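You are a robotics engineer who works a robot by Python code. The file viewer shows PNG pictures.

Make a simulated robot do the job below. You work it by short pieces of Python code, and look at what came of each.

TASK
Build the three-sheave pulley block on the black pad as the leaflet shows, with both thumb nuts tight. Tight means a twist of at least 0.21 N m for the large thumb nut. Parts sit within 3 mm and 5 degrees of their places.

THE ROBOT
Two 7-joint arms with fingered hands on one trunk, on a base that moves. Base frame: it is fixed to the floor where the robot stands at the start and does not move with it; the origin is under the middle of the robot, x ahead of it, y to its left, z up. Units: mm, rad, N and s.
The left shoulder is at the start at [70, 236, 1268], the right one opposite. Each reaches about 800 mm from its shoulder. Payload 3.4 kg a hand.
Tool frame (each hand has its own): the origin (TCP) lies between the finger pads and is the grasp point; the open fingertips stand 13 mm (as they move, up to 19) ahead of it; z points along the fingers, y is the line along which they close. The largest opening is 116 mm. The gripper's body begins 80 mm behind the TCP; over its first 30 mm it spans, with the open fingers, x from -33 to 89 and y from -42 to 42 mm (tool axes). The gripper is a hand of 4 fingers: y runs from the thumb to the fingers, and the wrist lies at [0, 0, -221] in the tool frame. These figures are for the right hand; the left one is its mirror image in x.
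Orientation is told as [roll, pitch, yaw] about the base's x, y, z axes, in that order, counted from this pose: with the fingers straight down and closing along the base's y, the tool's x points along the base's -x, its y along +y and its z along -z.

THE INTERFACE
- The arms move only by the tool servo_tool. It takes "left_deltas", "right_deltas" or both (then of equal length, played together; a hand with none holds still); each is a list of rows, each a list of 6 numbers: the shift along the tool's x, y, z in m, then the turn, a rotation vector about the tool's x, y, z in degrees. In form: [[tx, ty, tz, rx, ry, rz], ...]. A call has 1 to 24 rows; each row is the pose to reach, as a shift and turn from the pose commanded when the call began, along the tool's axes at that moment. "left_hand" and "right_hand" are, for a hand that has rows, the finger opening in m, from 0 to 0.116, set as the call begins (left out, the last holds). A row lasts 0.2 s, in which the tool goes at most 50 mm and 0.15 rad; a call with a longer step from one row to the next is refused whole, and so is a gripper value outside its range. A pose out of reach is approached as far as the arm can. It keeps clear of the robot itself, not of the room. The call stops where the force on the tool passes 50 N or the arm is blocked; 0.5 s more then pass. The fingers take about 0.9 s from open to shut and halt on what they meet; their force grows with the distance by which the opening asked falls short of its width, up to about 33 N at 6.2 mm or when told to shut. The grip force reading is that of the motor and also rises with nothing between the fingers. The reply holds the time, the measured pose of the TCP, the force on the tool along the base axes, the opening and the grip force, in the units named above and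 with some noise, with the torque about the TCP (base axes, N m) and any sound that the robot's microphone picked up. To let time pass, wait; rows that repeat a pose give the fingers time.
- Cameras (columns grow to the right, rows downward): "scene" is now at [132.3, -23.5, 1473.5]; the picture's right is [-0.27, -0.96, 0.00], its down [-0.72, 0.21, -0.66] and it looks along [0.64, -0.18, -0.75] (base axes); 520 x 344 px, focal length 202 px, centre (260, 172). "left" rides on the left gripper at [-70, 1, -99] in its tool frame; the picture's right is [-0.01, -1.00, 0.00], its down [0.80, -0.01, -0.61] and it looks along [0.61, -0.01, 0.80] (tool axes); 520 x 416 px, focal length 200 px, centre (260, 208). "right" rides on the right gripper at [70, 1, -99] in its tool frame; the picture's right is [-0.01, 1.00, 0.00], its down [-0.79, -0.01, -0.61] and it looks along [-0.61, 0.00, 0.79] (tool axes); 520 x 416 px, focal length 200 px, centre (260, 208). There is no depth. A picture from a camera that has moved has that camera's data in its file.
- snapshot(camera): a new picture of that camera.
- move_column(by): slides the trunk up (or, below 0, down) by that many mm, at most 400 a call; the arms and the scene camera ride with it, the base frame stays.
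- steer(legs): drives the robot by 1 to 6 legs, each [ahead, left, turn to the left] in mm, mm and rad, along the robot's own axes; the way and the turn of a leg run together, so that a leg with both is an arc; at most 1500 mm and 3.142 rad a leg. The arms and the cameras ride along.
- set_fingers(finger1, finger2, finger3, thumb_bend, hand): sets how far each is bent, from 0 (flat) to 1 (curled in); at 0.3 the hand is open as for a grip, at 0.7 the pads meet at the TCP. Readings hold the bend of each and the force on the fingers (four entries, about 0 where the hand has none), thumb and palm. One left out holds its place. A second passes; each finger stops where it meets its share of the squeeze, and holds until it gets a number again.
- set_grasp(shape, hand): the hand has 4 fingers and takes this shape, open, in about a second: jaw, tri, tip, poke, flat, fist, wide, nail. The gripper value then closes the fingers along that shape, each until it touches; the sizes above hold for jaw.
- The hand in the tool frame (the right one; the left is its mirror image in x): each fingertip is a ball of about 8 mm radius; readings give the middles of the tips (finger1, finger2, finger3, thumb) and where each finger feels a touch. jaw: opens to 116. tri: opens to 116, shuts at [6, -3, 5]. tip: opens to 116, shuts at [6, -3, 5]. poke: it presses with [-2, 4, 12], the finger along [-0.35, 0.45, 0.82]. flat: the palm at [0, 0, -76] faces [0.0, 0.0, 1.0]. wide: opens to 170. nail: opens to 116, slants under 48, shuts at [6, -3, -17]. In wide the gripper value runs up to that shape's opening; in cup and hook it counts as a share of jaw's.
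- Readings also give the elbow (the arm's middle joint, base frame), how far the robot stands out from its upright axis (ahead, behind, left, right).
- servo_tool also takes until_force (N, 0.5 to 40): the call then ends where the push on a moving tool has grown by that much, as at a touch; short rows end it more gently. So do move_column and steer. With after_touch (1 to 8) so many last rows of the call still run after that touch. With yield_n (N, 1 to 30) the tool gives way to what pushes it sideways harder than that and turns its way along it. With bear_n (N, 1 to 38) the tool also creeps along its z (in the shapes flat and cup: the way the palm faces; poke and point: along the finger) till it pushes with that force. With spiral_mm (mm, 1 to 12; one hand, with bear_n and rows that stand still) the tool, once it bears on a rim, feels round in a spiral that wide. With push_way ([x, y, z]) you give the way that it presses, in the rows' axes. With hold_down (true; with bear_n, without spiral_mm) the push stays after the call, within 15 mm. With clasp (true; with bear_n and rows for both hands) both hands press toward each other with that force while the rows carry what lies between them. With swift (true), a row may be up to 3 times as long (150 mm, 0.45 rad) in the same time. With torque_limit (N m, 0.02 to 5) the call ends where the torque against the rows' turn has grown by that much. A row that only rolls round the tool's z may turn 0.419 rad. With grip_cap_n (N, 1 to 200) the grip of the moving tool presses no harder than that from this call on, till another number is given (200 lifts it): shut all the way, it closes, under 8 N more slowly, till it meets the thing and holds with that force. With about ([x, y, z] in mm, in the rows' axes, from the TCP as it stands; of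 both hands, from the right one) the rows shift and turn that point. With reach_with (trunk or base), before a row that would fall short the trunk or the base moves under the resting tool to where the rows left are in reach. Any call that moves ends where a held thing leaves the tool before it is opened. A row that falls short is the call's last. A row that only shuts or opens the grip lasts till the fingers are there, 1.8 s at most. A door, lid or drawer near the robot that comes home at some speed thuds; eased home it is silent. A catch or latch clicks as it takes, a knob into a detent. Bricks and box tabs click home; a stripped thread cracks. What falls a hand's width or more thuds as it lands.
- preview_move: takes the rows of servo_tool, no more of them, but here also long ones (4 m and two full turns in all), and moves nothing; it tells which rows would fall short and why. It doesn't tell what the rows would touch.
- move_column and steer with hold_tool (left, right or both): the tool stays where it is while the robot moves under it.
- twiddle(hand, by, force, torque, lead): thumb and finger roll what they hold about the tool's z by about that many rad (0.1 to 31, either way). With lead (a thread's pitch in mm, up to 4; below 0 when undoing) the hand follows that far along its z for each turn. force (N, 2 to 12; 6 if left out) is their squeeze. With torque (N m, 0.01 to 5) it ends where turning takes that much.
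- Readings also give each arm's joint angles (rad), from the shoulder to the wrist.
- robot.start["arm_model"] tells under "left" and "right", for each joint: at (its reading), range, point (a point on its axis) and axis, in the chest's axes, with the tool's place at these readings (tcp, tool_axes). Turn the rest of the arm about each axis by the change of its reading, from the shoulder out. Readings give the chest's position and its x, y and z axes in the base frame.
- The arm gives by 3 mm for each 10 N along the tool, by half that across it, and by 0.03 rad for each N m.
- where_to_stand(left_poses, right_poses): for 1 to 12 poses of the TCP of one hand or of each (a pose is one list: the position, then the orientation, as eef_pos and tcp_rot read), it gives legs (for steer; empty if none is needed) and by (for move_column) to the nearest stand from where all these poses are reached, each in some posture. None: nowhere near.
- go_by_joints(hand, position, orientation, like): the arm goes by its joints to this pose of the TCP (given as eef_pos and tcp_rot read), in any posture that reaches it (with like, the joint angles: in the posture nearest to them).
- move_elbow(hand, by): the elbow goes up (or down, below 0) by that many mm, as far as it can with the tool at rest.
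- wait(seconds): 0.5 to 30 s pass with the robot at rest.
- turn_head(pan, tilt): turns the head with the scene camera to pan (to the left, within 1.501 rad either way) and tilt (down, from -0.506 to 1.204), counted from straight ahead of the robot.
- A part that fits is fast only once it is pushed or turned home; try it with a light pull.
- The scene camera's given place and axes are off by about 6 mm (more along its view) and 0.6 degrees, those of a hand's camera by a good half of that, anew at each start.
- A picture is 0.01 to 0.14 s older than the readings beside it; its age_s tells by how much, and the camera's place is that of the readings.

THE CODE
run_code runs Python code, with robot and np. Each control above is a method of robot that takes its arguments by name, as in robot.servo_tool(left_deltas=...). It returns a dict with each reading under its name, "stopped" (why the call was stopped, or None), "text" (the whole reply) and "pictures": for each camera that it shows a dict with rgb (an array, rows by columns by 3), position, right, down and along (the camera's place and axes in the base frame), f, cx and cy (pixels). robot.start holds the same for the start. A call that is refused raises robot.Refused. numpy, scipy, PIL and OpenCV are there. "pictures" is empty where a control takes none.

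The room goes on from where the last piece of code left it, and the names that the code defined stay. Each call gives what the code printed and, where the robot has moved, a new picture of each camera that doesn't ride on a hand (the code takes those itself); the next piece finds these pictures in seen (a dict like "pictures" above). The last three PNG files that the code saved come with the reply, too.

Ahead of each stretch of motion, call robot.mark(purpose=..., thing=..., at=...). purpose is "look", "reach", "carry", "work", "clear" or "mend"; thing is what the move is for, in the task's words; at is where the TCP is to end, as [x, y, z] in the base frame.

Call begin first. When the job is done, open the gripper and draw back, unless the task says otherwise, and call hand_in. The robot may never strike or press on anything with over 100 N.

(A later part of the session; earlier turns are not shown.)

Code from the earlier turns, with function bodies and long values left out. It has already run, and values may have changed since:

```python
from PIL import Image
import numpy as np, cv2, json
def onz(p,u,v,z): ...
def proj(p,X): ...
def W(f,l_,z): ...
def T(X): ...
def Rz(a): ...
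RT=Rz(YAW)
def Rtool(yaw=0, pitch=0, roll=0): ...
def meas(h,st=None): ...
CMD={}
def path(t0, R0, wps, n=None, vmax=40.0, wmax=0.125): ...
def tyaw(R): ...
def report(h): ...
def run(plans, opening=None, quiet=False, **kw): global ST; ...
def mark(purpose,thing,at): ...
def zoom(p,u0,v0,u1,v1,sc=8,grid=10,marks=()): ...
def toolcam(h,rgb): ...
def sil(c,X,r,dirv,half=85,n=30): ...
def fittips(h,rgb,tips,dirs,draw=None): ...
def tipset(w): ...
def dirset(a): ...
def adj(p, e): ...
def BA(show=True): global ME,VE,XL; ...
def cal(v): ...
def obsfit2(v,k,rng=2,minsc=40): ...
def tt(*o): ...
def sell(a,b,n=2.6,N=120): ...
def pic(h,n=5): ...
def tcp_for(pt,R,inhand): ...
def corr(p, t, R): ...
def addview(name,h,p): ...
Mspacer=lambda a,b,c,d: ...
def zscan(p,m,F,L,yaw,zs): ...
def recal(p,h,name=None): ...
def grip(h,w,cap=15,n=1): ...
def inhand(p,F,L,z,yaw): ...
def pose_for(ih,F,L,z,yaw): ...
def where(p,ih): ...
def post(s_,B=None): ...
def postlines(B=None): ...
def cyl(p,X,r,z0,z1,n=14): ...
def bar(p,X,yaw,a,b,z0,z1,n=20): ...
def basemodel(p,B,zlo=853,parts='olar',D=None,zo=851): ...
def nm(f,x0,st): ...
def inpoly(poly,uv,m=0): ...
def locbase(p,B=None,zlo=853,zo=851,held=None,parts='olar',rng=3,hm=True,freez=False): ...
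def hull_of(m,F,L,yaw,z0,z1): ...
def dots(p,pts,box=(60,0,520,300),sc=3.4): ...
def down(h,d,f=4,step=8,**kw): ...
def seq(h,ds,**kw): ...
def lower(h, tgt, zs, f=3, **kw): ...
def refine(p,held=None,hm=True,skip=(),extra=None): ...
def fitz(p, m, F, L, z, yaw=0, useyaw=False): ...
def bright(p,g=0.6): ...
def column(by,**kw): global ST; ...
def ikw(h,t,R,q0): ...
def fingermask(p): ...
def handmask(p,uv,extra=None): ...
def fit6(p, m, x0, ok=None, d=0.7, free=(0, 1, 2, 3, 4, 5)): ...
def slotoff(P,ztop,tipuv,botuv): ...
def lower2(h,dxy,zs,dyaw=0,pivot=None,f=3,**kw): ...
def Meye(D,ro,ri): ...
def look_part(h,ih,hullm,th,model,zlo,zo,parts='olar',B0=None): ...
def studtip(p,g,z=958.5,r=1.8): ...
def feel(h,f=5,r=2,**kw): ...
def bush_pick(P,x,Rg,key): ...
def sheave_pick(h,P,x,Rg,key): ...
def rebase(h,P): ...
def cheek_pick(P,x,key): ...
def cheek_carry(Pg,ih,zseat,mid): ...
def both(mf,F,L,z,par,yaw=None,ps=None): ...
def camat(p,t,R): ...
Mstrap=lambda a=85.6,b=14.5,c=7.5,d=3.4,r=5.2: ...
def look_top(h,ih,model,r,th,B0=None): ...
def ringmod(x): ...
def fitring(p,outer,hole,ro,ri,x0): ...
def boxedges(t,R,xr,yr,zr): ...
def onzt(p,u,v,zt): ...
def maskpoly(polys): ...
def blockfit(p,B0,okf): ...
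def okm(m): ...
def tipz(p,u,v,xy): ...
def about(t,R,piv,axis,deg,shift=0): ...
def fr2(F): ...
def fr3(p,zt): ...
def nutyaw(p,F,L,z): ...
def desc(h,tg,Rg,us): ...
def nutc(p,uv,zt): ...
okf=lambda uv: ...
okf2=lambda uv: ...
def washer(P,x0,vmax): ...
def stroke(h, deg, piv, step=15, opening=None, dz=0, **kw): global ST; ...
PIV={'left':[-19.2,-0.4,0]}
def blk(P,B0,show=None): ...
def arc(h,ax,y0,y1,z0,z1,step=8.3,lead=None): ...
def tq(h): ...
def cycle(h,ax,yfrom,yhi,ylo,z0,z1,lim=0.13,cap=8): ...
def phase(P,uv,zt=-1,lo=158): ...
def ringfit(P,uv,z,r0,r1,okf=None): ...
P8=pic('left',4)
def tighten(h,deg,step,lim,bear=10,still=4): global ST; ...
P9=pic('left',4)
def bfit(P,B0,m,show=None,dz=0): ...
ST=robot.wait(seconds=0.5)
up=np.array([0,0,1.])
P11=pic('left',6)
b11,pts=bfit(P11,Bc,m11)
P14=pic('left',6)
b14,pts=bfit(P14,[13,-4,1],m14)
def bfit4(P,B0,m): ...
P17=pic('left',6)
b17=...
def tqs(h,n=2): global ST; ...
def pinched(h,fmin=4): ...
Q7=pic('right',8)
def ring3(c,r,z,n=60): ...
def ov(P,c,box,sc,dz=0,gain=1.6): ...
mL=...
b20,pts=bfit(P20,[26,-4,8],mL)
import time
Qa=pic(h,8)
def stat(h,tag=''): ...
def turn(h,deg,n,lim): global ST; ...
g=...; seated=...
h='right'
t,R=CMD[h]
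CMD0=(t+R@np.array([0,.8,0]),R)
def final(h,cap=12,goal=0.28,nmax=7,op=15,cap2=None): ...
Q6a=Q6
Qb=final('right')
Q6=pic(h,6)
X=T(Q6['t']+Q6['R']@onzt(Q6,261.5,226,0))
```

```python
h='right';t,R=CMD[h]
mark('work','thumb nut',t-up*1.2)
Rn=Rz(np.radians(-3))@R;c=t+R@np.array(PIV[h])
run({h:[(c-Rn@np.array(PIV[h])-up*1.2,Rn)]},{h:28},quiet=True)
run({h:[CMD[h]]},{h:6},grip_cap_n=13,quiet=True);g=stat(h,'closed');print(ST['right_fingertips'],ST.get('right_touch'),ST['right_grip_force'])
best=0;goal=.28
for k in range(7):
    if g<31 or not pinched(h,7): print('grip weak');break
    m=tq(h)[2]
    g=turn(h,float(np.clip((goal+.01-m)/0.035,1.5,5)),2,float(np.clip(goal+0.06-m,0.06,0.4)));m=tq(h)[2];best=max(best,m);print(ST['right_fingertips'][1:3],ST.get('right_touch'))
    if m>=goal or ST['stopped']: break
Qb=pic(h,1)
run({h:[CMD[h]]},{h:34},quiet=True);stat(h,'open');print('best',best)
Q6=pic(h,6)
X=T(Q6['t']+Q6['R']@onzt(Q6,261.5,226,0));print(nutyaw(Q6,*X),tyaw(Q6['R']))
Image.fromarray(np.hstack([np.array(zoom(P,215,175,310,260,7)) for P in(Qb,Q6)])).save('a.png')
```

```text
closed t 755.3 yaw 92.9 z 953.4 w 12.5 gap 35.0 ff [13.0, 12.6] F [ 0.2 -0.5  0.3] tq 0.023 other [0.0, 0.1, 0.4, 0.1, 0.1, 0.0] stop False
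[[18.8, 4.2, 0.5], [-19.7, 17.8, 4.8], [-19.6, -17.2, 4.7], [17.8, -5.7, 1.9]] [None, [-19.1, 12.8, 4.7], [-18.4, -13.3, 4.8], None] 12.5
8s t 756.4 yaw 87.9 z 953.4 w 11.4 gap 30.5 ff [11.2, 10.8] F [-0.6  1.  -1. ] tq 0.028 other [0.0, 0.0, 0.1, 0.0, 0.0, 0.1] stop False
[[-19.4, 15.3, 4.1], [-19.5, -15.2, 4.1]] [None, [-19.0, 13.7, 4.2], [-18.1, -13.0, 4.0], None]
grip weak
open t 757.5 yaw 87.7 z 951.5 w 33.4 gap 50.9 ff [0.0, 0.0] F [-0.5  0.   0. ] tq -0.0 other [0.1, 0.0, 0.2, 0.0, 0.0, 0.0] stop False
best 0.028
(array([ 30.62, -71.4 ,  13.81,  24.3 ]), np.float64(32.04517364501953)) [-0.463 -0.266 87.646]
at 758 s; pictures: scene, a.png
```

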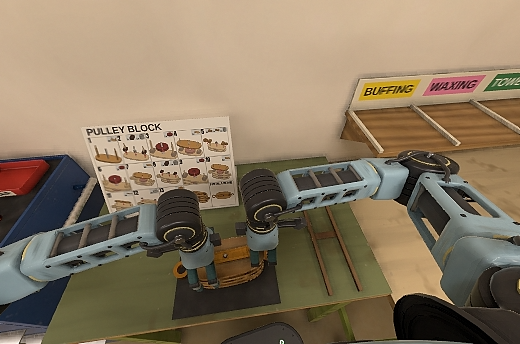

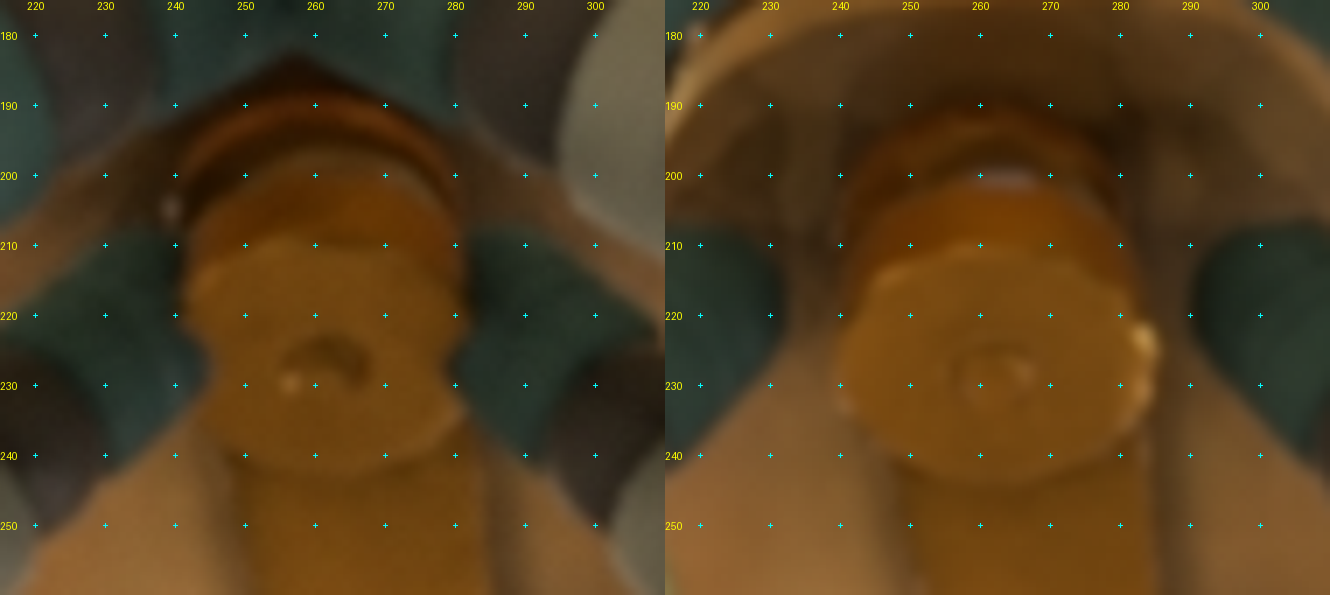

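```python
print([x for x in ST['text'].split('\n') if not any(x.startswith(y) for y in('left_','right_','clock','trunk','robot x','stands','chest','head'))])
for k in range(4):
    w0=time.time();ST=robot.wait(seconds=2);print('wall %.1f'%(time.time()-w0),ST['clock'],ST['left_finger forces'],[x for x in ST['text'].split('\n') if not any(x.startswith(y) for y in('left_','right_','clock','trunk','robot x','stands','chest','head'))])
P21=pic('left',8)
b21,pts=bfit(P21,b20,mL)
for nm_,P,uv,byaw in(('P8',P8,(264.3,181),-4.6),('P9',P9,(265.5,182.5),-14.6),('P11',P11,(263.8,73.5),b11[2]),('P14',P14,(274.7,95.5),b14[2]),('P17',P17,(261.5,164.8),b17[2]),('P21',P21,(271,190.5),b21[2])):
    X=T(onz(P,*uv,954));f=nutyaw(P,*X);print(nm_,f,'rel',((f[0][3]-byaw)%30).round(1))
zoom(P21,120,0,400,330,3.4,20).save('a.png')
```

```text
["right joints allow a turn about the tool's z of: [1.396, -4.712]"]
wall 14.6 759.5 [0.0, 0.1, 0.0, 0.1, 0.0, 0.1] []
wall 14.3 761.5 [0.0, 0.1, 0.1, 0.1, 0.0, 0.0] []
wall 16.1 763.6 [0.0, 0.0, 0.0, 0.1, 0.0, 0.0] []
wall 18.4 765.7 [0.0, 0.0, 0.0, 0.1, 0.0, 0.0] []
block [26.48 -1.1   4.74] 33 169 [20.6 69.9] [ 32.4 -72.1]
P8 (array([20.18, 60.04, 13.61,  0.87]), np.float64(38.22172164916992)) rel 5.5
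P9 (array([21.91, 58.94, 13.73, 19.8 ]), np.float64(41.33082962036133)) rel 4.4
P11 (array([50.78, 55.13, 13.69, 14.85]), np.float64(53.985618591308594)) rel 5.3
P14 (array([13.69, 67.53, 13.72,  5.04]), np.float64(45.7440071105957)) rel 4.1
P17 (array([16.93, 73.88, 13.88,  9.57]), np.float64(43.73647689819336)) rel 4.9
P21 (array([22.32, 68.07, 13.95, 11.41]), np.float64(38.03055953979492)) rel 6.7
at 766 s; pictures: scene, a.png
```

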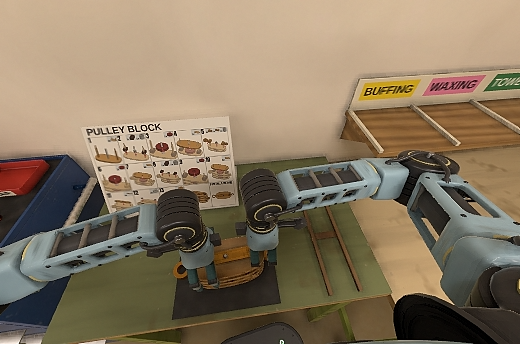

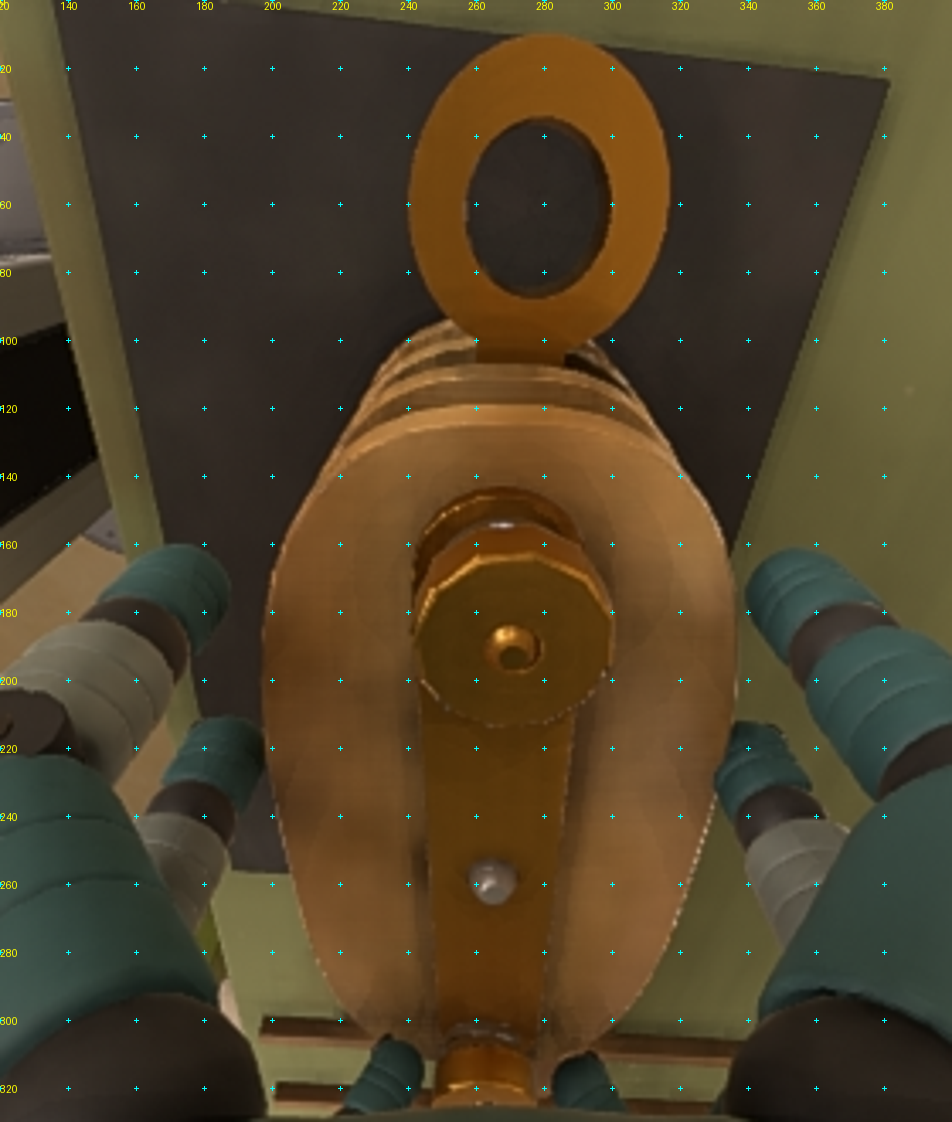

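```python
Q8=pic('right',16)
def rect(P,c,z,half=19,sc=18,gain=1.7,yawT=None):
    # top view in tool-aligned axes (up = toward camera side)
    n=int(2*half*sc);g=(np.arange(n)+.5)/sc-half;U,V=np.meshgrid(g,g)
    c3=W(c[0],c[1],z);ex=P['R'][:,1].copy();ey=-P['R'][:,0].copy()
    if P.get('hand')=='left': ex=-ex;ey=-ey
    ex[2]=0;ey[2]=0
    X=c3+U.reshape(-1,1)*ex+V.reshape(-1,1)*ey;uv=proj(P,X).astype(np.float32)-.5
    im=cv2.remap(np.asarray(P['rgb']).astype(np.uint8),uv[:,0].reshape(n,n),uv[:,1].reshape(n,n),cv2.INTER_CUBIC)
    return np.clip(im.astype(float)*gain,0,255).astype(np.uint8)
def harm(P,c,z):
    a=np.radians(np.arange(0,360,2.));rs=np.arange(11.5,16.5,.1)
    X=np.array([W(c[0]+r*np.cos(x),c[1]+r*np.sin(x),z) for x in a for r in rs]);uv=proj(P,X).astype(np.float32)-.5
    im=cv2.remap(np.asarray(P['rgb']).astype(np.float32),uv[:,0].reshape(len(a),-1),uv[:,1].reshape(len(a),-1),cv2.INTER_CUBIC)
    return im
ims=[]
for P,uv in((Q7,(263.2,221)),(Qa,(261.3,225.3)),(Q6a,(261.5,226)),(Q8,(261.7,228.5))):
    X=T(P['t']+P['R']@onzt(P,*uv,-1));f=nutyaw(P,*X);print(f,tyaw(P['R'])[2].round(1),(P['R'].T@(W(*f[0][:2],X[2])-P['t'])).round(2));ims.append(rect(P,f[0][:2],X[2],sc=10))
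Image.fromarray(np.hstack(ims)).save('a.png');report('right');print(T(Q8['t']))
```

```text
(array([ 29.13, -71.59,  13.43,  23.62]), np.float64(40.62765121459961)) 122.1 [-14.3    1.14  -1.  ]
(array([ 32.35, -72.62,  13.19,   7.84]), np.float64(39.104854583740234)) 125.8 [-17.56   0.05  -1.  ]
(array([ 30.35, -72.75,  13.51,  31.03]), np.float64(33.80231475830078)) 95.6 [-17.66   0.33  -1.  ]
(array([ 29.98, -72.29,  13.81,  27.09]), np.float64(31.93852996826172)) 87.7 [-19.87   1.13  -1.01]
right T [ 29.6 -91.6 951.7] rpy [-0.5 -0.1 87.7] meas-cmd [ 0.7  0.2 -0.6] F [ 0.   0.4 -0.2] w 33.8 grip 0.2 q [ 1.15  0.66 -1.43  2.27 -1.91  1.69  1.76] stop: None t 765.7
[ 30.303 -92.184 953.132]
at 766 s; pictures: a.png
```

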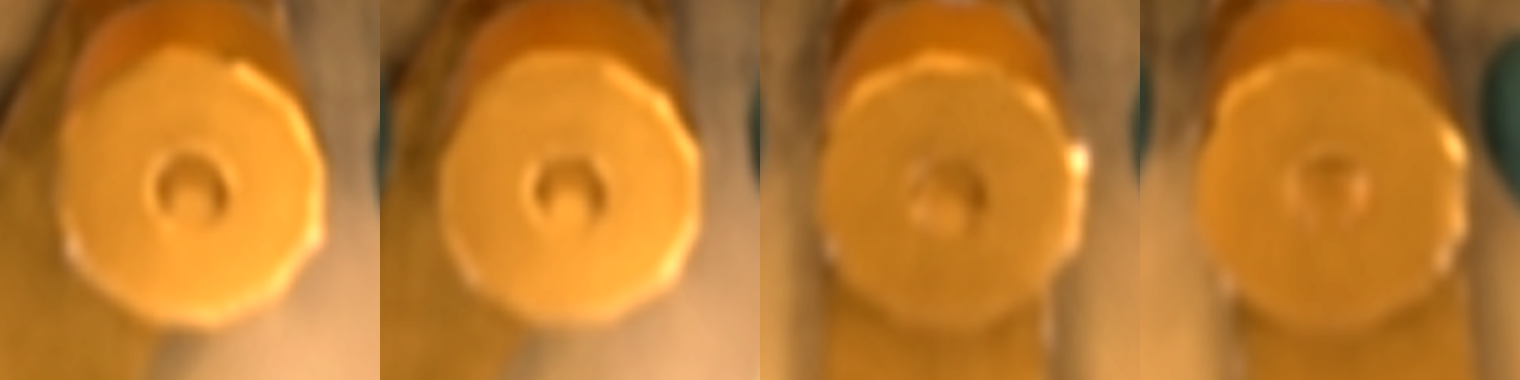

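```python
SND=[]
def snd():
    x=[x for x in ST['text'].split('\n') if not any(x.startswith(y) for y in('left_','right_','clock','trunk','robot x','stands','chest','head','left joints','right joints'))]
    if x: SND.append((ST['clock'],x));print(x)
h='right';t,R=CMD[h];t2=t+R@np.array([0,.9,-1.6])
mark('work','thumb nut',t2)
run({h:[(t2,R)]*2},{h:15},grip_cap_n=13,quiet=True);snd();g=stat(h,'closed');print(ST['right_fingertips'][1:3],ST.get('right_touch'),ST['right_grip_force'])
best=0
if g>35.5 and pinched(h,7):
    g=turn(h,9,3,0.26);snd();best=tq(h)[2]
    for k in range(4):
        if best>=.275 or g<35 or not pinched(h,7) or ST['stopped']: break
        g=turn(h,float(np.clip((.3-best)/0.03,1.5,4)),1,0.2);snd();best=max(best,tq(h)[2])
Qb=pic(h,1)
run({h:[CMD[h]]},{h:34},quiet=True);snd();stat(h,'open');print('best',best)
Q9=pic(h,10)
X=T(Q9['t']+Q9['R']@onzt(Q9,261.5,226.5,-1));f=nutyaw(Q9,*X);print(f,tyaw(Q9['R']))
Image.fromarray(np.hstack([np.array(zoom(P,215,175,310,260,7)) for P in(Qb,Q9)])).save('a.png')
```

```text
closed t 767.1 yaw 87.7 z 955.0 w 18.1 gap 37.5 ff [7.1, 7.2] F [-0.6  0.4  0. ] tq -0.002 other [0.0, 0.1, 0.1, 0.1, 0.0, 0.0] stop False
[[-18.6, 19.3, 4.2], [-19.2, -18.2, 4.2]] [None, [-19.1, 13.1, 5.4], [-18.1, -12.8, 4.4], None] 13.3
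11s t 768.5 yaw 78.6 z 955.7 w 14.0 gap 38.2 ff [5.6, 5.1] F [-1.1 -0.4  2.7] tq 0.081 other [0.0, 0.1, 0.3, 0.0, 0.0, 0.0] stop False
open t 769.2 yaw 78.6 z 954.9 w 33.8 gap 46.3 ff [0.0, 0.0] F [ 0.9  0.  -0.3] tq 0.016 other [0.1, 0.1, 0.2, 0.0, 0.0, 0.0] stop False
best 0.081
(array([ 28.32, -72.25,  13.18,  27.48]), np.float64(32.334075927734375)) [-0.377 -0.417 78.541]
at 769 s; pictures: scene, a.png
```

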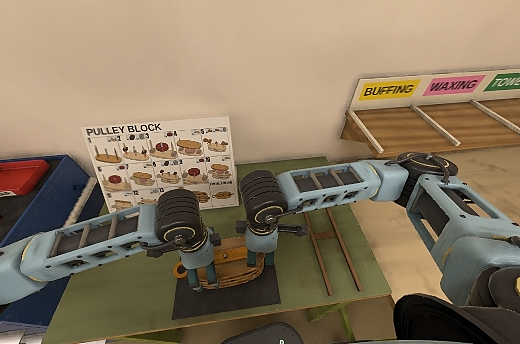

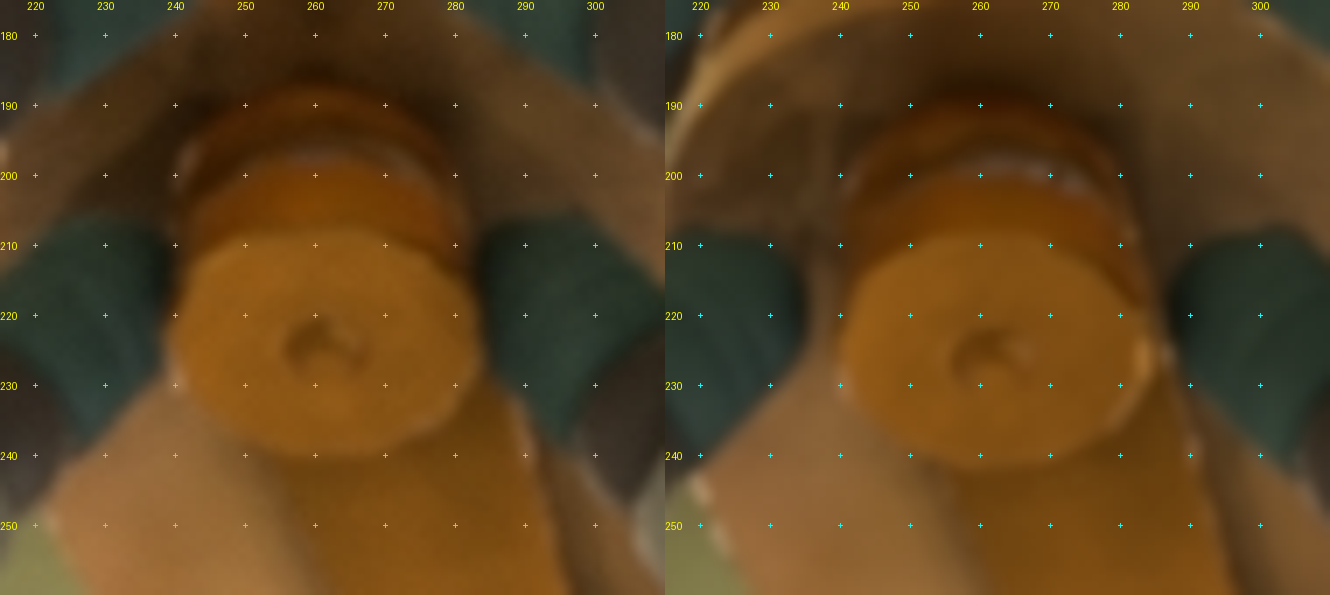

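```python
def locate(h,zt=-1):
    P=pic(h,8);c=np.array(PIV[h],float);c[2]=zt;best=None
    for dx in(0,-3,3):
        X=T(P['t']+P['R']@(c+[dx,0,0]));f=nutyaw(P,*X)
        if 12.9<f[0][2]<14.3 and(best is None or f[1]>best[1]): best=f
    if best is None: return P,None,None
    zt2=zt+(13.45-best[0][2])/0.15
    u,v=proj(P,W(*best[0][:2],X[2])[None])[0];n=onzt(P,u,v,np.clip(zt2,-2.5,1.5))
    dyaw=(best[0][3]-tyaw(P['R'])[2]+15)%30-15
    print('nut in tool',n.round(2),'flats',round(dyaw,1),'phase',best[0][3],round(best[1]))
    return P,n,dyaw
def attempt(h,pre=4,deg=12,op=12,cap=14,lim=0.26,zgoal=954.3):
    P,n,dy=locate(h)
    if n is None or np.hypot(n[0]-PIV[h][0],n[1])>5: print('not centred');return None
    t,R=CMD[h];ax=t+R@np.array([n[0],n[1],0]);R2=Rz(np.radians(dy+pre))@R;t2=ax-R2@np.array(PIV[h],float)
    t2[2]+=np.clip(zgoal-T(meas(h)[0])[2],-1,1)*.7
    mark('work','thumb nut',t2)
    run({h:path(t,R,[(t2,R2)],n=3)},{h:31},quiet=True);snd()
    run({h:[CMD[h]]},{h:op},grip_cap_n=cap,quiet=True);snd();g=stat(h,'closed');best=0;hit=False
    if g>35.5 and pinched(h,8):
        g=turn(h,deg,3,lim);snd();best=tq(h)[2];hit=bool(ST['stopped'])
        for k in range(2):
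            if best>=.27 or hit or best<0.13 or g<35 or not pinched(h,8): break
            g=turn(h,float(np.clip((.3-best)/0.025,2,5)),1,0.3-best);snd();best=max(best,tq(h)[2]);hit=bool(ST['stopped'])
    run({h:[CMD[h]]},{h:35},quiet=True);snd();stat(h,'open');print('best',best,hit)
    return best,hit
for k in range(3):
    r=attempt('right')
    if r is None or r[0]>=.26 or r[1]: break
Q9,n,dy=locate('right');zoom(Q9,215,175,310,260,8).save('a.png')
```

```text
nut in tool [-20.14   0.41   0.87] flats 8.9 phase 27.47 32
closed t 772.2 yaw 91.3 z 955.2 w 11.8 gap 32.1 ff [1.9, 1.7] F [-1.1  0.2  1. ] tq -0.04 other [0.0, 0.0, 0.2, 0.0, 0.0, 0.1] stop False
open t 772.9 yaw 91.3 z 955.0 w 34.7 gap 52.0 ff [0.0, 0.0] F [-0.7 -0.5 -0.2] tq -0.003 other [0.1, 0.0, 0.1, 0.0, 0.0, 0.1] stop False
best 0 False
nut in tool [-17.15  -0.12  -1.6 ] flats -4.1 phase -2.65 31
closed t 776.1 yaw 91.3 z 953.2 w 12.0 gap 32.9 ff [1.0, 0.9] F [-0.5  0.5  0.3] tq -0.05 other [0.1, 0.0, 0.1, 0.0, 0.1, 0.0] stop False
open t 776.9 yaw 91.3 z 952.9 w 36.1 gap 51.1 ff [0.0, 0.0] F [ 0.3 -1.4  0.4] tq 0.026 other [0.0, 0.0, 0.1, 0.1, 0.0, 0.0] stop False
best 0 False
nut in tool [-18.24   0.33  -2.5 ] flats -4.4 phase 27.02 32
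closed t 779.5 yaw 90.8 z 953.6 w 15.9 gap 36.0 ff [12.4, 12.3] F [ 0.4  0.5 -1.2] tq 0.049 other [0.0, 0.0, 0.0, 0.0, 0.0, 0.0] stop False
9s t 780.6 yaw 79.5 z 955.7 w 15.6 gap 37.1 ff [14.9, 13.3] F [-0.1 -2.4 -1.9] tq 0.176 other [0.1, 0.0, 0.4, 0.0, 0.1, 0.0] stop False
7s t 781.5 yaw 74.3 z 956.7 w 11.5 gap 35.4 ff [2.1, 2.1] F [-1.1 -1.6  2. ] tq -0.022 other [0.0, 0.1, 0.7, 0.0, 0.0, 0.1] stop False
open t 782.3 yaw 74.1 z 954.1 w 34.3 gap 52.1 ff [0.0, 0.0] F [ 0.9 -0.1 -0.6] tq 0.027 other [0.1, 0.0, 0.5, 0.1, 0.0, 0.0] stop False
best 0.176 False
nut in tool [-23.58   0.63   0.53] flats 13.6 phase 27.99 35
at 782 s; pictures: scene, a.png
```

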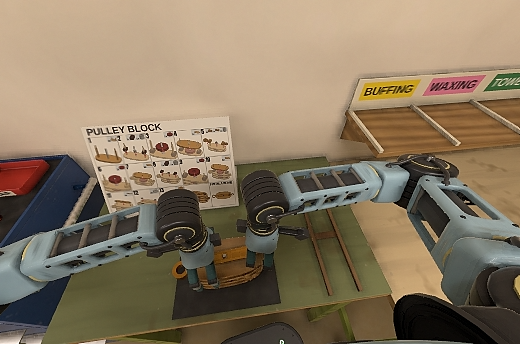

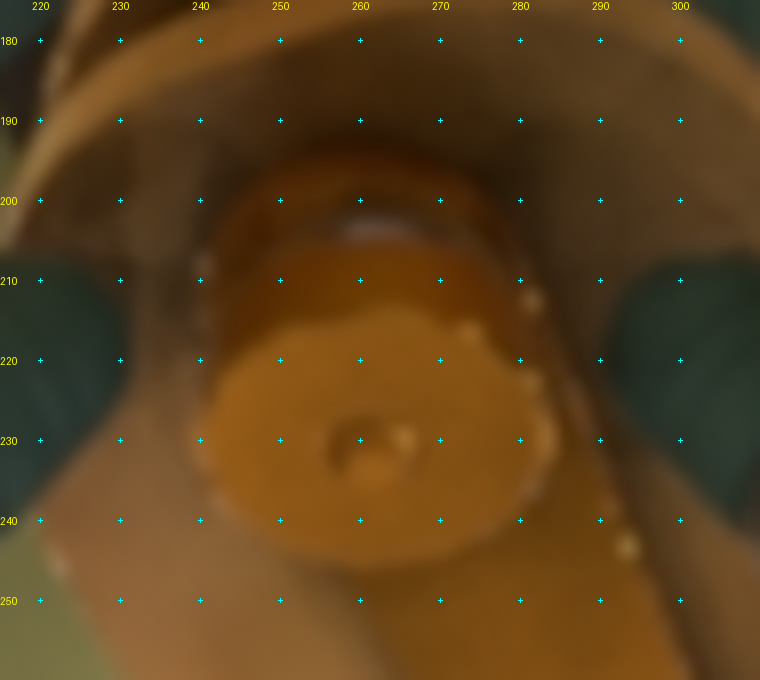

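```python
P22=pic('left',8);X=T(onz(P22,271,190,954));f=nutyaw(P22,*X);print(X,f,T(P22['t']));
t,R=CMD['left'];off=T(t)-T(P22['t']);print(off)
ph=f[0][3]%30+90;R2=Rtool(ph);PIV['left']=[-19.0,-0.3,0]
t2=W(f[0][0]+off[0],f[0][1]+off[1],956.0)-R2@np.array(PIV['left'])
mark('mend','thumb nut',t2)
run({'left':path(t,R,[(t+up*12,R),(t2,R2)],n=5)},{'left':94})
run({'left':[CMD['left']]*2},{'left':36})
P23,n,dy=locate('left');zoom(P23,200,120,330,240,7).save('a.png')
```

```text
[ 22.245  68.483 954.   ] (array([22.77, 70.75, 13.02, 12.65]), np.float64(43.28532028198242)) [ 21.016  44.188 933.833]
[-4.816 -1.688 -0.133]
left T [ 24.4  53.5 955.5] rpy [  0.3   0.2 102.6] meas-cmd [ 2.6  3.1 -0.5] F [-0.5  0.9  0.2] w 93.8 grip 0.0 q [ 1.13  0.6  -1.38  2.19 -1.91  1.72  1.6 ] stop: None t 783.7
["left joints allow a turn about the tool's z of: [4.538, -1.571]"]
left T [ 24.4  53.4 955.5] rpy [  0.2   0.2 102.6] meas-cmd [ 2.5  2.9 -0.5] F [ 0.1  0.1 -0.1] w 34.7 grip 0.1 q [ 1.13  0.6  -1.38  2.19 -1.91  1.72  1.6 ] stop: None t 785.3
["left joints allow a turn about the tool's z of: [4.538, -1.571]"]
nut in tool [-19.96   0.13  -0.73] flats -1.7 phase 11.08 42
at 785 s; pictures: scene, a.png
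```

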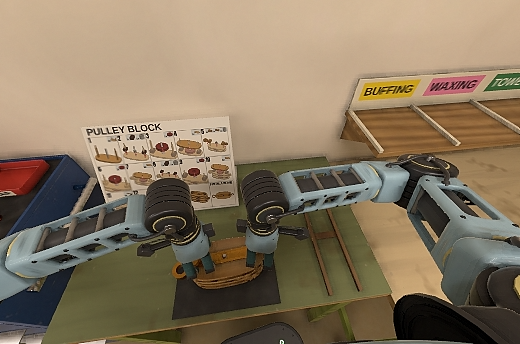

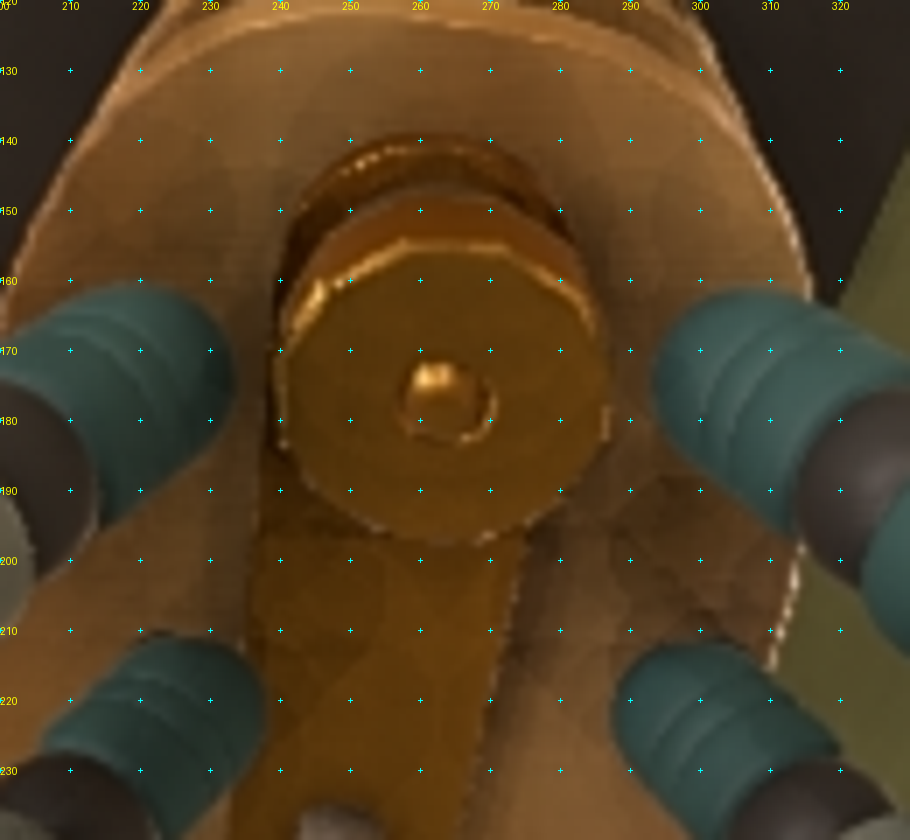

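```python
def attempt(h,pre=2,deg=8,op=13,cap=16,lim=0.27,zgoal=955.3,other=None):
    P,n,dy=locate(h)
    if n is None or np.hypot(n[0]-PIV[h][0],n[1])>7: print('not centred');return None
    t,R=CMD[h];ax=t+R@np.array([n[0],n[1],0]);R2=Rz(np.radians(dy+pre))@R;t2=ax-R2@np.array(PIV[h],float)
    t2[2]+=np.clip(zgoal-T(meas(h)[0])[2],-1,1)*.7
    mark('work','thumb nut',t2)
    ps=path(t,R,[(t2,R2)],n=3);pl={h:ps};o={h:31}
    if other: pl[other[0]]=[CMD[other[0]]]*len(ps);o[other[0]]=other[1]
    run(pl,o,quiet=True);snd()
    run({h:[CMD[h]]},{h:op},grip_cap_n=cap,quiet=True);snd();g=stat(h,'closed');best=0;hit=False
    if g>35 and pinched(h,9):
        g=turn(h,deg,2,lim);snd();best=tq(h)[2];hit=bool(ST['stopped'])
        for k in range(2):
            if best>=.27 or hit or best<0.1 or g<34.5 or not pinched(h,9): break
            g=turn(h,float(np.clip((.3-best)/0.025,2,5)),1,0.32-best);snd();best=max(best,tq(h)[2]);hit=bool(ST['stopped'])
    run({h:[CMD[h]]},{h:35},quiet=True);snd();stat(h,'open');print('best',best,hit)
    return best,hit
r=attempt('right',other=('left',26));print(ST['left_fingertips'])
Q9,n,dy=locate('right');zoom(Q9,215,175,310,260,8).save('a.png')
```

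```text
nut in tool [-23.42   0.68   0.33] flats 14.8 phase 29.19 34
closed t 791.7 yaw 90.7 z 954.2 w 18.0 gap 35.2 ff [13.7, 13.7] F [-0.  -0.5 -1.5] tq 0.02 other [0.7, 0.0, 0.0, 0.1, 0.8, 0.0] stop False
8s t 792.6 yaw 83.2 z 955.3 w 18.0 gap 35.2 ff [15.5, 15.6] F [0.3 0.  1.4] tq 0.226 other [0.6, 0.0, 0.0, 0.0, 1.0, 0.0] stop False
7s t 793.4 yaw 80.6 z 955.4 w 18.0 gap 35.2 ff [17.0, 15.1] F [-1.8 -1.1 -1.5] tq 0.25 other [0.3, 0.0, 0.0, 0.0, 1.3, 0.0] stop False
6s t 794.1 yaw 78.4 z 955.6 w 18.0 gap 35.2 ff [17.5, 15.4] F [-1.9 -0.9 -1. ] tq 0.269 other [0.2, 0.1, 0.1, 0.1, 1.5, 0.0] stop False
open t 795.2 yaw 78.0 z 955.8 w 35.8 gap 52.0 ff [0.0, 0.1] F [-0.2  0.5  1.1] tq 0.025 other [0.5, 0.0, 0.0, 0.0, 1.2, 0.1] stop False
best 0.269 False
[[-19.1, 19.2, 4.6], [18.7, 18.8, 4.0], [18.9, -19.5, 4.2], [-18.8, -21.2, 4.9]]
nut in tool [-18.26   0.83   1.07] flats 5.9 phase 23.87 30
at 795 s; pictures: scene, a.png
```

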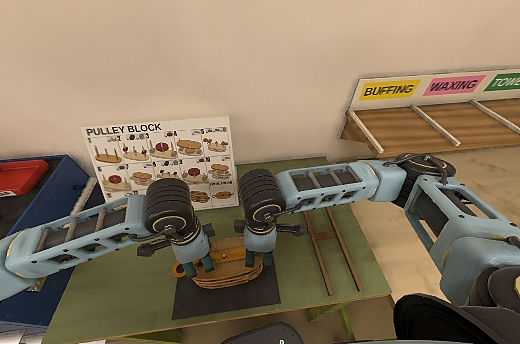

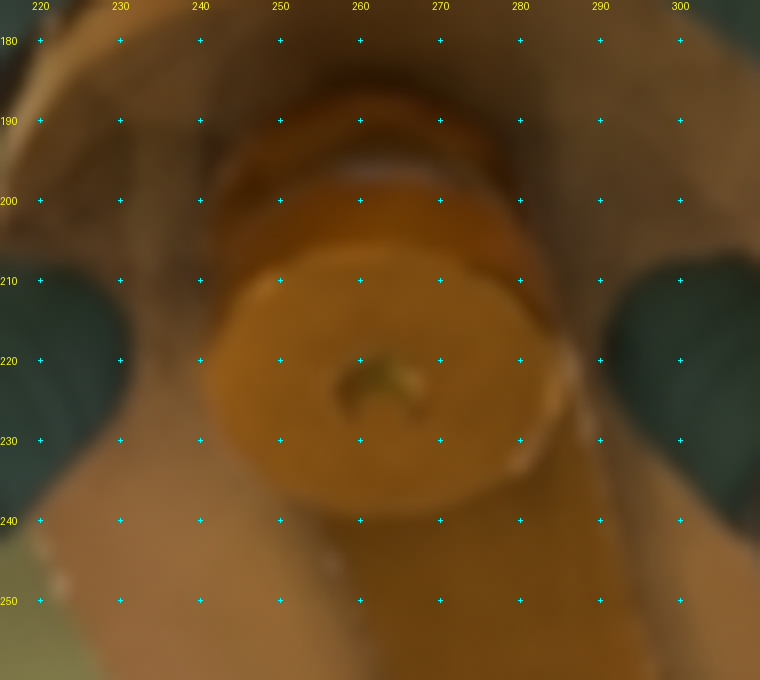

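```python
v=[]
for i in range(3):
    ST=robot.wait(seconds=0.5);v.append((tq('right')[2],ST['right_ft_torque'][2],tq('left')[2],ST['left_ft_torque'][2]))
print(np.round(v,3))
def attempt(h,pre=2,deg=8,op=13,cap=17,lim=0.3,zgoal=955.3,other=None,goal=.29):
    P,n,dy=locate(h)
    if n is None or np.hypot(n[0]-PIV[h][0],n[1])>7: print('not centred');return None
    t,R=CMD[h];ax=t+R@np.array([n[0],n[1],0]);R2=Rz(np.radians(dy+pre))@R;t2=ax-R2@np.array(PIV[h],float)
    t2[2]+=np.clip(zgoal-T(meas(h)[0])[2],-1,1)*.7
    mark('work','thumb nut',t2)
    ps=path(t,R,[(t2,R2)],n=2);pl={h:ps};o={}
    if other: pl[other[0]]=[CMD[other[0]]]*len(ps);o[other[0]]=other[1]
    if ST[h+'_width']>32: o[h]=31
    run(pl,o,quiet=True);snd()
    run({h:[CMD[h]]},{h:op},grip_cap_n=cap,quiet=True);snd();g=stat(h,'closed');best=0;hit=False
    if g>34.5 and pinched(h,9):
        g=turn(h,deg,2,lim);snd();best=tq(h)[2];hit=bool(ST['stopped'])
        for k in range(4):
            if best>=goal or best<0.1 or g<34 or not pinched(h,9): break
            g=turn(h,float(np.clip((goal+.01-best)/0.015,3,6)),1,0.15);snd();best=max(best,tq(h)[2]);hit=bool(ST['stopped'])
    run({h:[CMD[h]]},{h:35},quiet=True);snd();stat(h,'open');print('best',best,hit)
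    return best,hit
r=attempt('left',other=('right',26.5))
P24,n,dy=locate('left');zoom(P24,200,120,330,240,7).save('a.png')
```

```text
[[ 0.016  0.     0.005 -0.02 ]
 [-0.03  -0.04   0.03   0.03 ]
 [ 0.004  0.    -0.001 -0.01 ]]
nut in tool [-19.92  -0.92  -0.67] flats -1.8 phase 11.02 46
closed t 798.6 yaw 103.2 z 954.6 w 21.0 gap 35.5 ff [15.5, 15.8] F [ 0.1 -0.2  0.7] tq 0.031 other [0.0, 0.2, 0.1, 0.0, 0.0, 0.1] stop False
11s t 800.0 yaw 95.2 z 954.8 w 20.9 gap 35.5 ff [16.0, 16.3] F [ 0.5 -0.4  0.7] tq 0.098 other [0.0, 0.4, 0.0, 0.0, 0.0, 0.0] stop False
open t 801.5 yaw 95.2 z 956.8 w 36.0 gap 52.4 ff [0.0, 0.0] F [-0.2  0.9  0.2] tq -0.013 other [0.1, 0.4, 0.0, 0.0, 0.0, 0.0] stop False
best 0.098 False
at 802 s; pictures: scene, a.png
```

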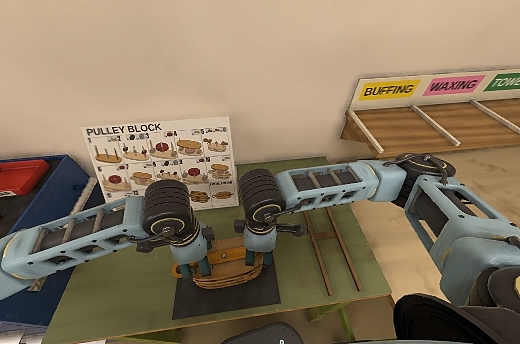

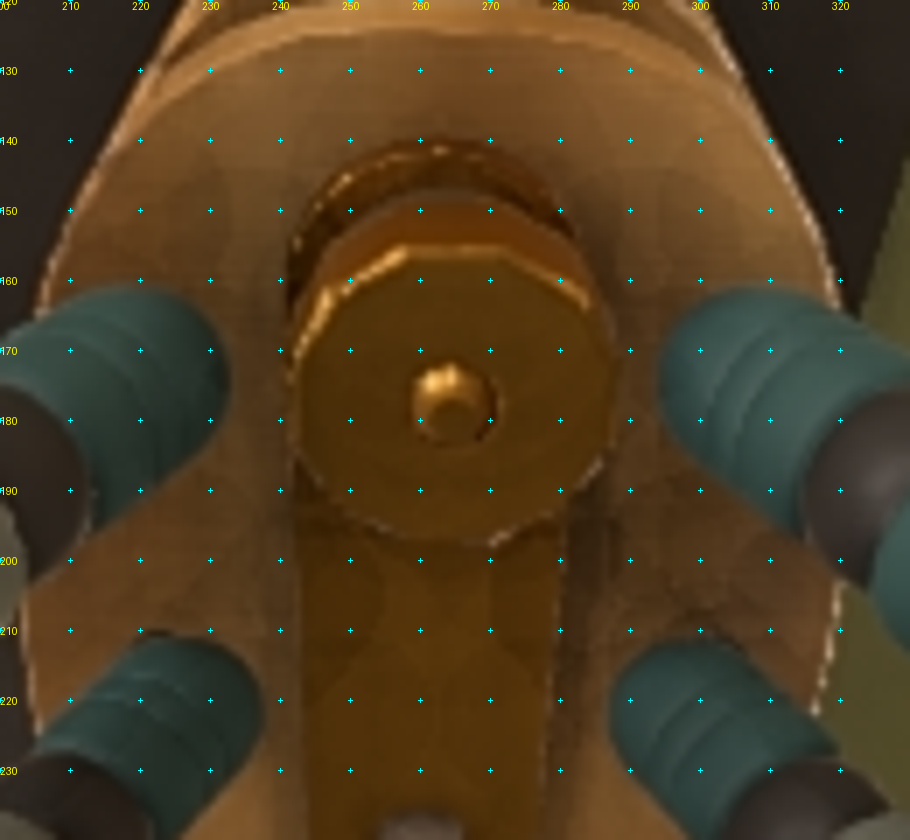

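```python
def push_on(h,cap=17,op=13,goal=.29,nmax=9,first=8):
    mark('work','thumb nut',CMD[h][0])
    run({h:[CMD[h]]},{h:op},grip_cap_n=cap,quiet=True);snd();g=stat(h,'closed');best=0;m=0
    for k in range(nmax):
        if best>=goal or g<34 or not pinched(h,9): break
        d=first if k==0 else float(np.clip((goal+.01-m)/0.015,3,8))
        g=turn(h,d,2 if d>4 else 1,float(np.clip(.36-m,.08,.3)));snd();m=tq(h)[2];best=max(best,m)
    run({h:[CMD[h]]},{h:35},quiet=True);snd();stat(h,'open');print('best',best)
    return best
print(n,dy)
r=push_on('left')
P24,n,dy=locate('left');zoom(P24,200,120,330,240,7).save('a.png')
```

```text
None None
closed t 802.6 yaw 95.2 z 956.6 w 20.7 gap 36.8 ff [15.0, 15.6] F [ 0.2 -0.2 -1.1] tq 0.043 other [0.0, 0.1, 0.1, 0.1, 0.0, 0.0] stop False
14s t 803.6 yaw 87.2 z 956.0 w 19.8 gap 36.8 ff [16.1, 16.7] F [ 1.  -0.6  0.8] tq 0.119 other [0.0, 0.2, 0.0, 0.0, 0.0, 0.1] stop False
17s t 804.7 yaw 79.5 z 956.3 w 19.8 gap 36.8 ff [16.0, 17.6] F [ 2.3  0.6 -0.6] tq 0.18 other [0.1, 0.5, 0.0, 0.0, 0.1, 0.0] stop False
10s t 805.6 yaw 71.7 z 954.4 w 19.8 gap 36.8 ff [17.1, 17.8] F [-0.  -0.5 -0.4] tq 0.173 other [0.0, 1.0, 0.0, 0.1, 0.1, 0.1] stop False
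13s t 806.6 yaw 63.6 z 955.1 w 19.8 gap 37.5 ff [17.3, 19.2] F [ 2.4 -0.  -0.6] tq 0.22 other [0.0, 1.3, 0.1, 0.0, 0.0, 0.1] stop False
14s t 807.7 yaw 58.3 z 955.8 w 20.4 gap 37.5 ff [18.1, 20.6] F [ 2.8 -0.4  0.8] tq 0.259 other [0.1, 1.7, 0.0, 0.0, 0.0, 0.1] stop False
12s t 808.6 yaw 55.3 z 954.9 w 20.4 gap 37.5 ff [19.0, 20.8] F [2.7 0.2 2.1] tq 0.28 other [0.0, 2.0, 0.0, 0.0, 0.0, 0.1] stop False
11s t 809.5 yaw 52.4 z 955.6 w 20.4 gap 37.5 ff [19.0, 20.6] F [1.5 0.3 0.1] tq 0.329 other [0.0, 2.1, 0.0, 0.1, 0.0, 0.0] stop False
open t 810.9 yaw 51.9 z 955.2 w 36.2 gap 51.3 ff [0.0, 0.1] F [-0.3 -0.6 -0.2] tq -0.008 other [0.0, 0.8, 0.3, 0.0, 0.0, 0.0] stop False
best 0.329
nut in tool [-20.42  -0.37  -1.47] flats 12.9 phase 34.9 44
at 811 s; pictures: scene, a.png
```

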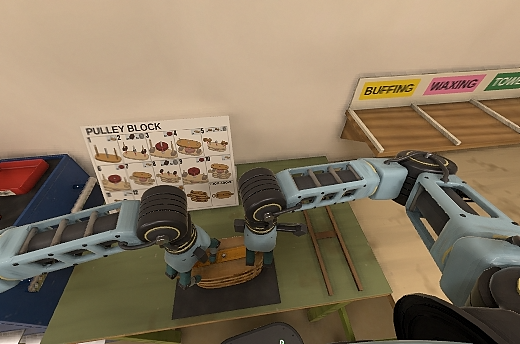

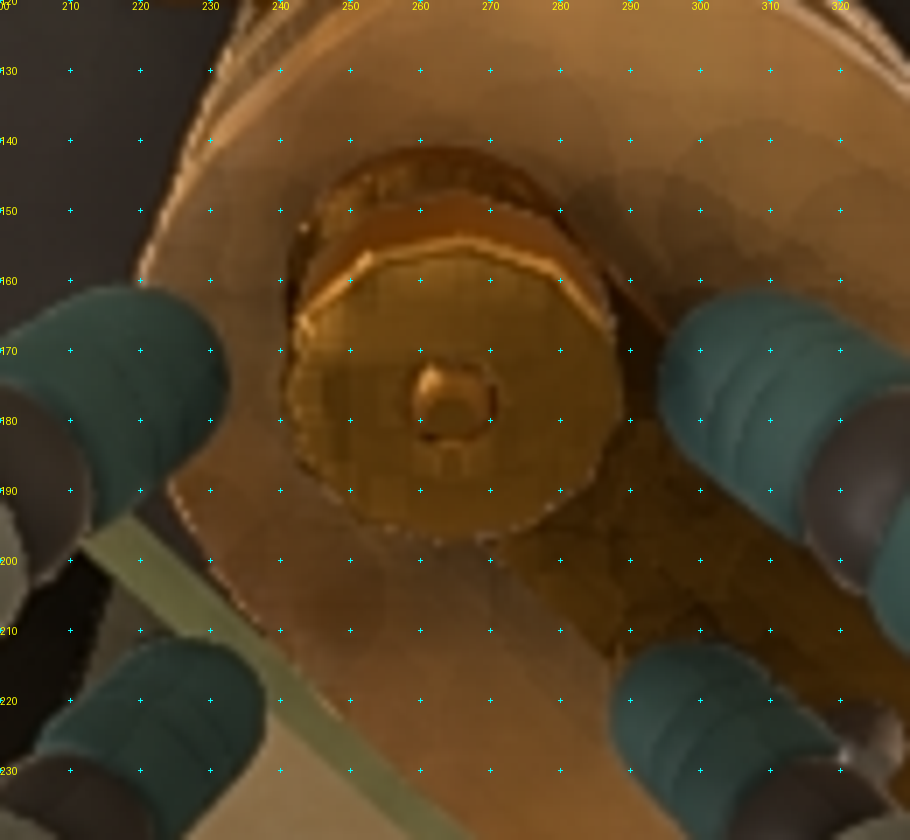

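```python
t,R=CMD['left'];ax=t+R@np.array([n[0],n[1],0]);pv=np.array(PIV['left'],float)
pl_=[]
for k in(.1,.28,.46,.64,.82,1):
    Rk=Rz(np.radians(43*k))@R;c=t+R@pv;c=c+(ax-c)*k;pl_.append((c-Rk@pv,Rk))
Q9,nr,dyr=locate('right')
t,R=CMD['right'];ax=t+R@np.array([nr[0],nr[1],0]);R2=Rz(np.radians(dyr+3))@R;t2=ax-R2@np.array(PIV['right'],float)
pr_=path(t,R,[(t2,R2)],n=6)
mark('work','thumb nut',t2)
run({'left':pl_,'right':pr_},{'right':31});snd()
run({'left':[CMD['left']]*2},{'left':26},quiet=True);print(ST['left_finger forces'],ST['right_finger forces'])
r=push_on('right',goal=.295,first=7)
Q9,nr,dyr=locate('right');zoom(Q9,215,175,310,260,8).save('a.png')
```

```text
nut in tool [-20.7  -0.7   1.5] flats 8.9 phase 26.91 38
left T [ 23.6  55.1 954.9] rpy [ 0.2  0.2 94.8] meas-cmd [ 3.1  2.9 -0.9] F [ 0.3  0.4 -0.2] w 36.2 grip 0.0 q [ 1.16  0.61 -1.4   2.2  -1.89  1.7   1.48] stop: None t 812.7
right T [ 29.8 -86.  955.2] rpy [ 0.1 -0.4 89.7] meas-cmd [-0.2  1.2  0.9] F [ 0.3 -0.4 -0.3] w 31.9 grip 0.0 q [ 1.17  0.64 -1.43  2.26 -1.88  1.68  1.72] stop: None t 812.7
["left joints allow a turn about the tool's z of: [4.538, -1.571]", "right joints allow a turn about the tool's z of: [1.396, -4.712]"]
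[2.3, 0.1, 0.0, 0.0, 2.3, 0.0] [0.0, 0.0, 0.0, 0.0, 0.0, 0.1]
closed t 815.6 yaw 89.7 z 954.9 w 15.8 gap 36.0 ff [13.6, 13.4] F [-0.1  0.9 -0.7] tq 0.027 other [0.8, 0.0, 0.1, 0.1, 1.0, 0.0] stop False
9s t 816.6 yaw 83.3 z 954.8 w 16.4 gap 36.7 ff [17.0, 17.0] F [-0.2  0.1  0.4] tq 0.197 other [0.5, 0.0, 0.0, 0.1, 1.3, 0.0] stop False
8s t 817.5 yaw 76.1 z 955.6 w 16.5 gap 37.1 ff [19.5, 17.2] F [-2.2 -0.1 -1.3] tq 0.33 other [0.3, 0.0, 0.1, 0.0, 1.8, 0.0] stop False
open t 818.4 yaw 75.5 z 956.1 w 35.3 gap 51.7 ff [0.0, 0.1] F [ 1.1 -0.3  0.6] tq 0.042 other [0.5, 0.0, 0.1, 0.1, 1.5, 0.0] stop False
best 0.33
nut in tool [-17.28   0.62   0.73] flats 9.7 phase 25.27 34
at 818 s; pictures: scene, a.png
```

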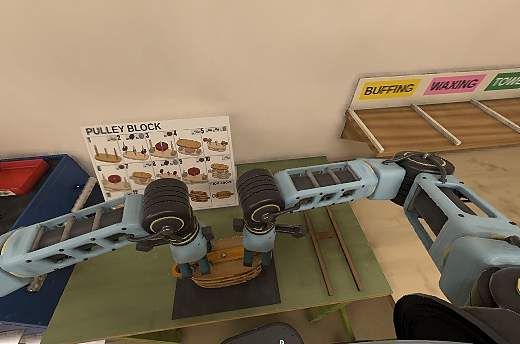

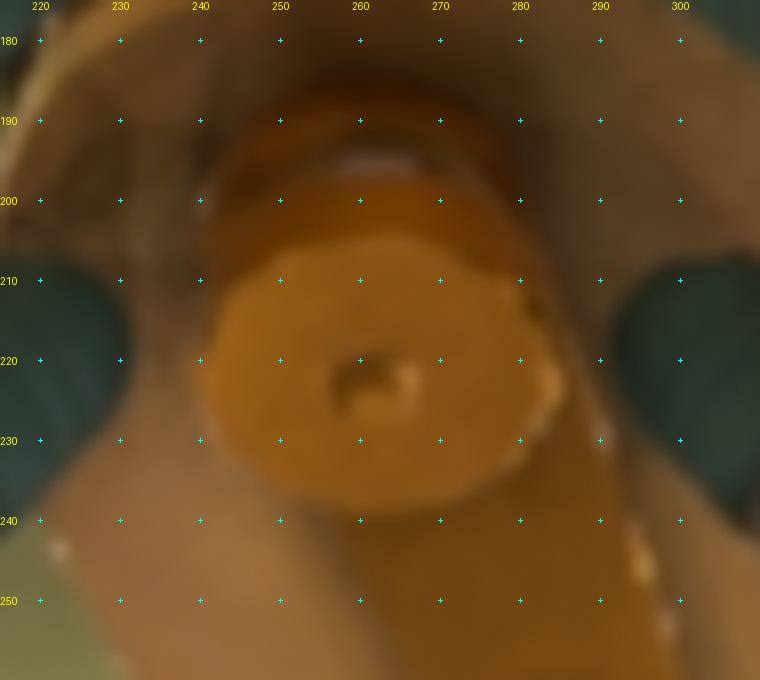

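```python
tl,Rl=CMD['left'];tr,Rr=CMD['right']
mark('clear','thumb nuts',tr+up*35)
a=T(tr);a2=T(tl)
run({'left':[(tl,Rl)]+path(tl,Rl,[(tl+up*18,Rl),(W(a2[0]-3,a2[1]+14,985),Rl)],n=5),'right':[(tr,Rr)]+path(tr,Rr,[(tr+up*18,Rr),(W(a[0],a[1]-4,990),Rtool(92))],n=5)},{'left':70,'right':70});snd()
P25=pic('left',10);Q10=pic('right',12)
zoom(P25,130,0,400,300,3.6,20).save('a.png');zoom(Q10,130,20,400,320,3.6,20).save('b.png')
```

```text
left T [ 21.1  69.6 985. ] rpy [ 0.1  0.2 94.8] meas-cmd [3.6 3.5 0. ] F [-0.5  0.4 -0.4] w 70.3 grip 0.1 q [ 1.2   0.67 -1.34  2.25 -1.8   1.74  1.47] stop: None t 821.1
right T [ 26.6 -89.8 992.4] rpy [ 0.1 -0.1 92.1] meas-cmd [1.3 0.9 2.4] F [0.5 0.3 0.7] w 69.3 grip 0.0 q [ 1.22  0.64 -1.35  2.3  -1.78  1.76  1.72] stop: None t 821.1
["left joints allow a turn about the tool's z of: [4.363, -1.571]", "right joints allow a turn about the tool's z of: [1.396, -4.712]"]
at 821 s; pictures: scene, a.png, b.png
```

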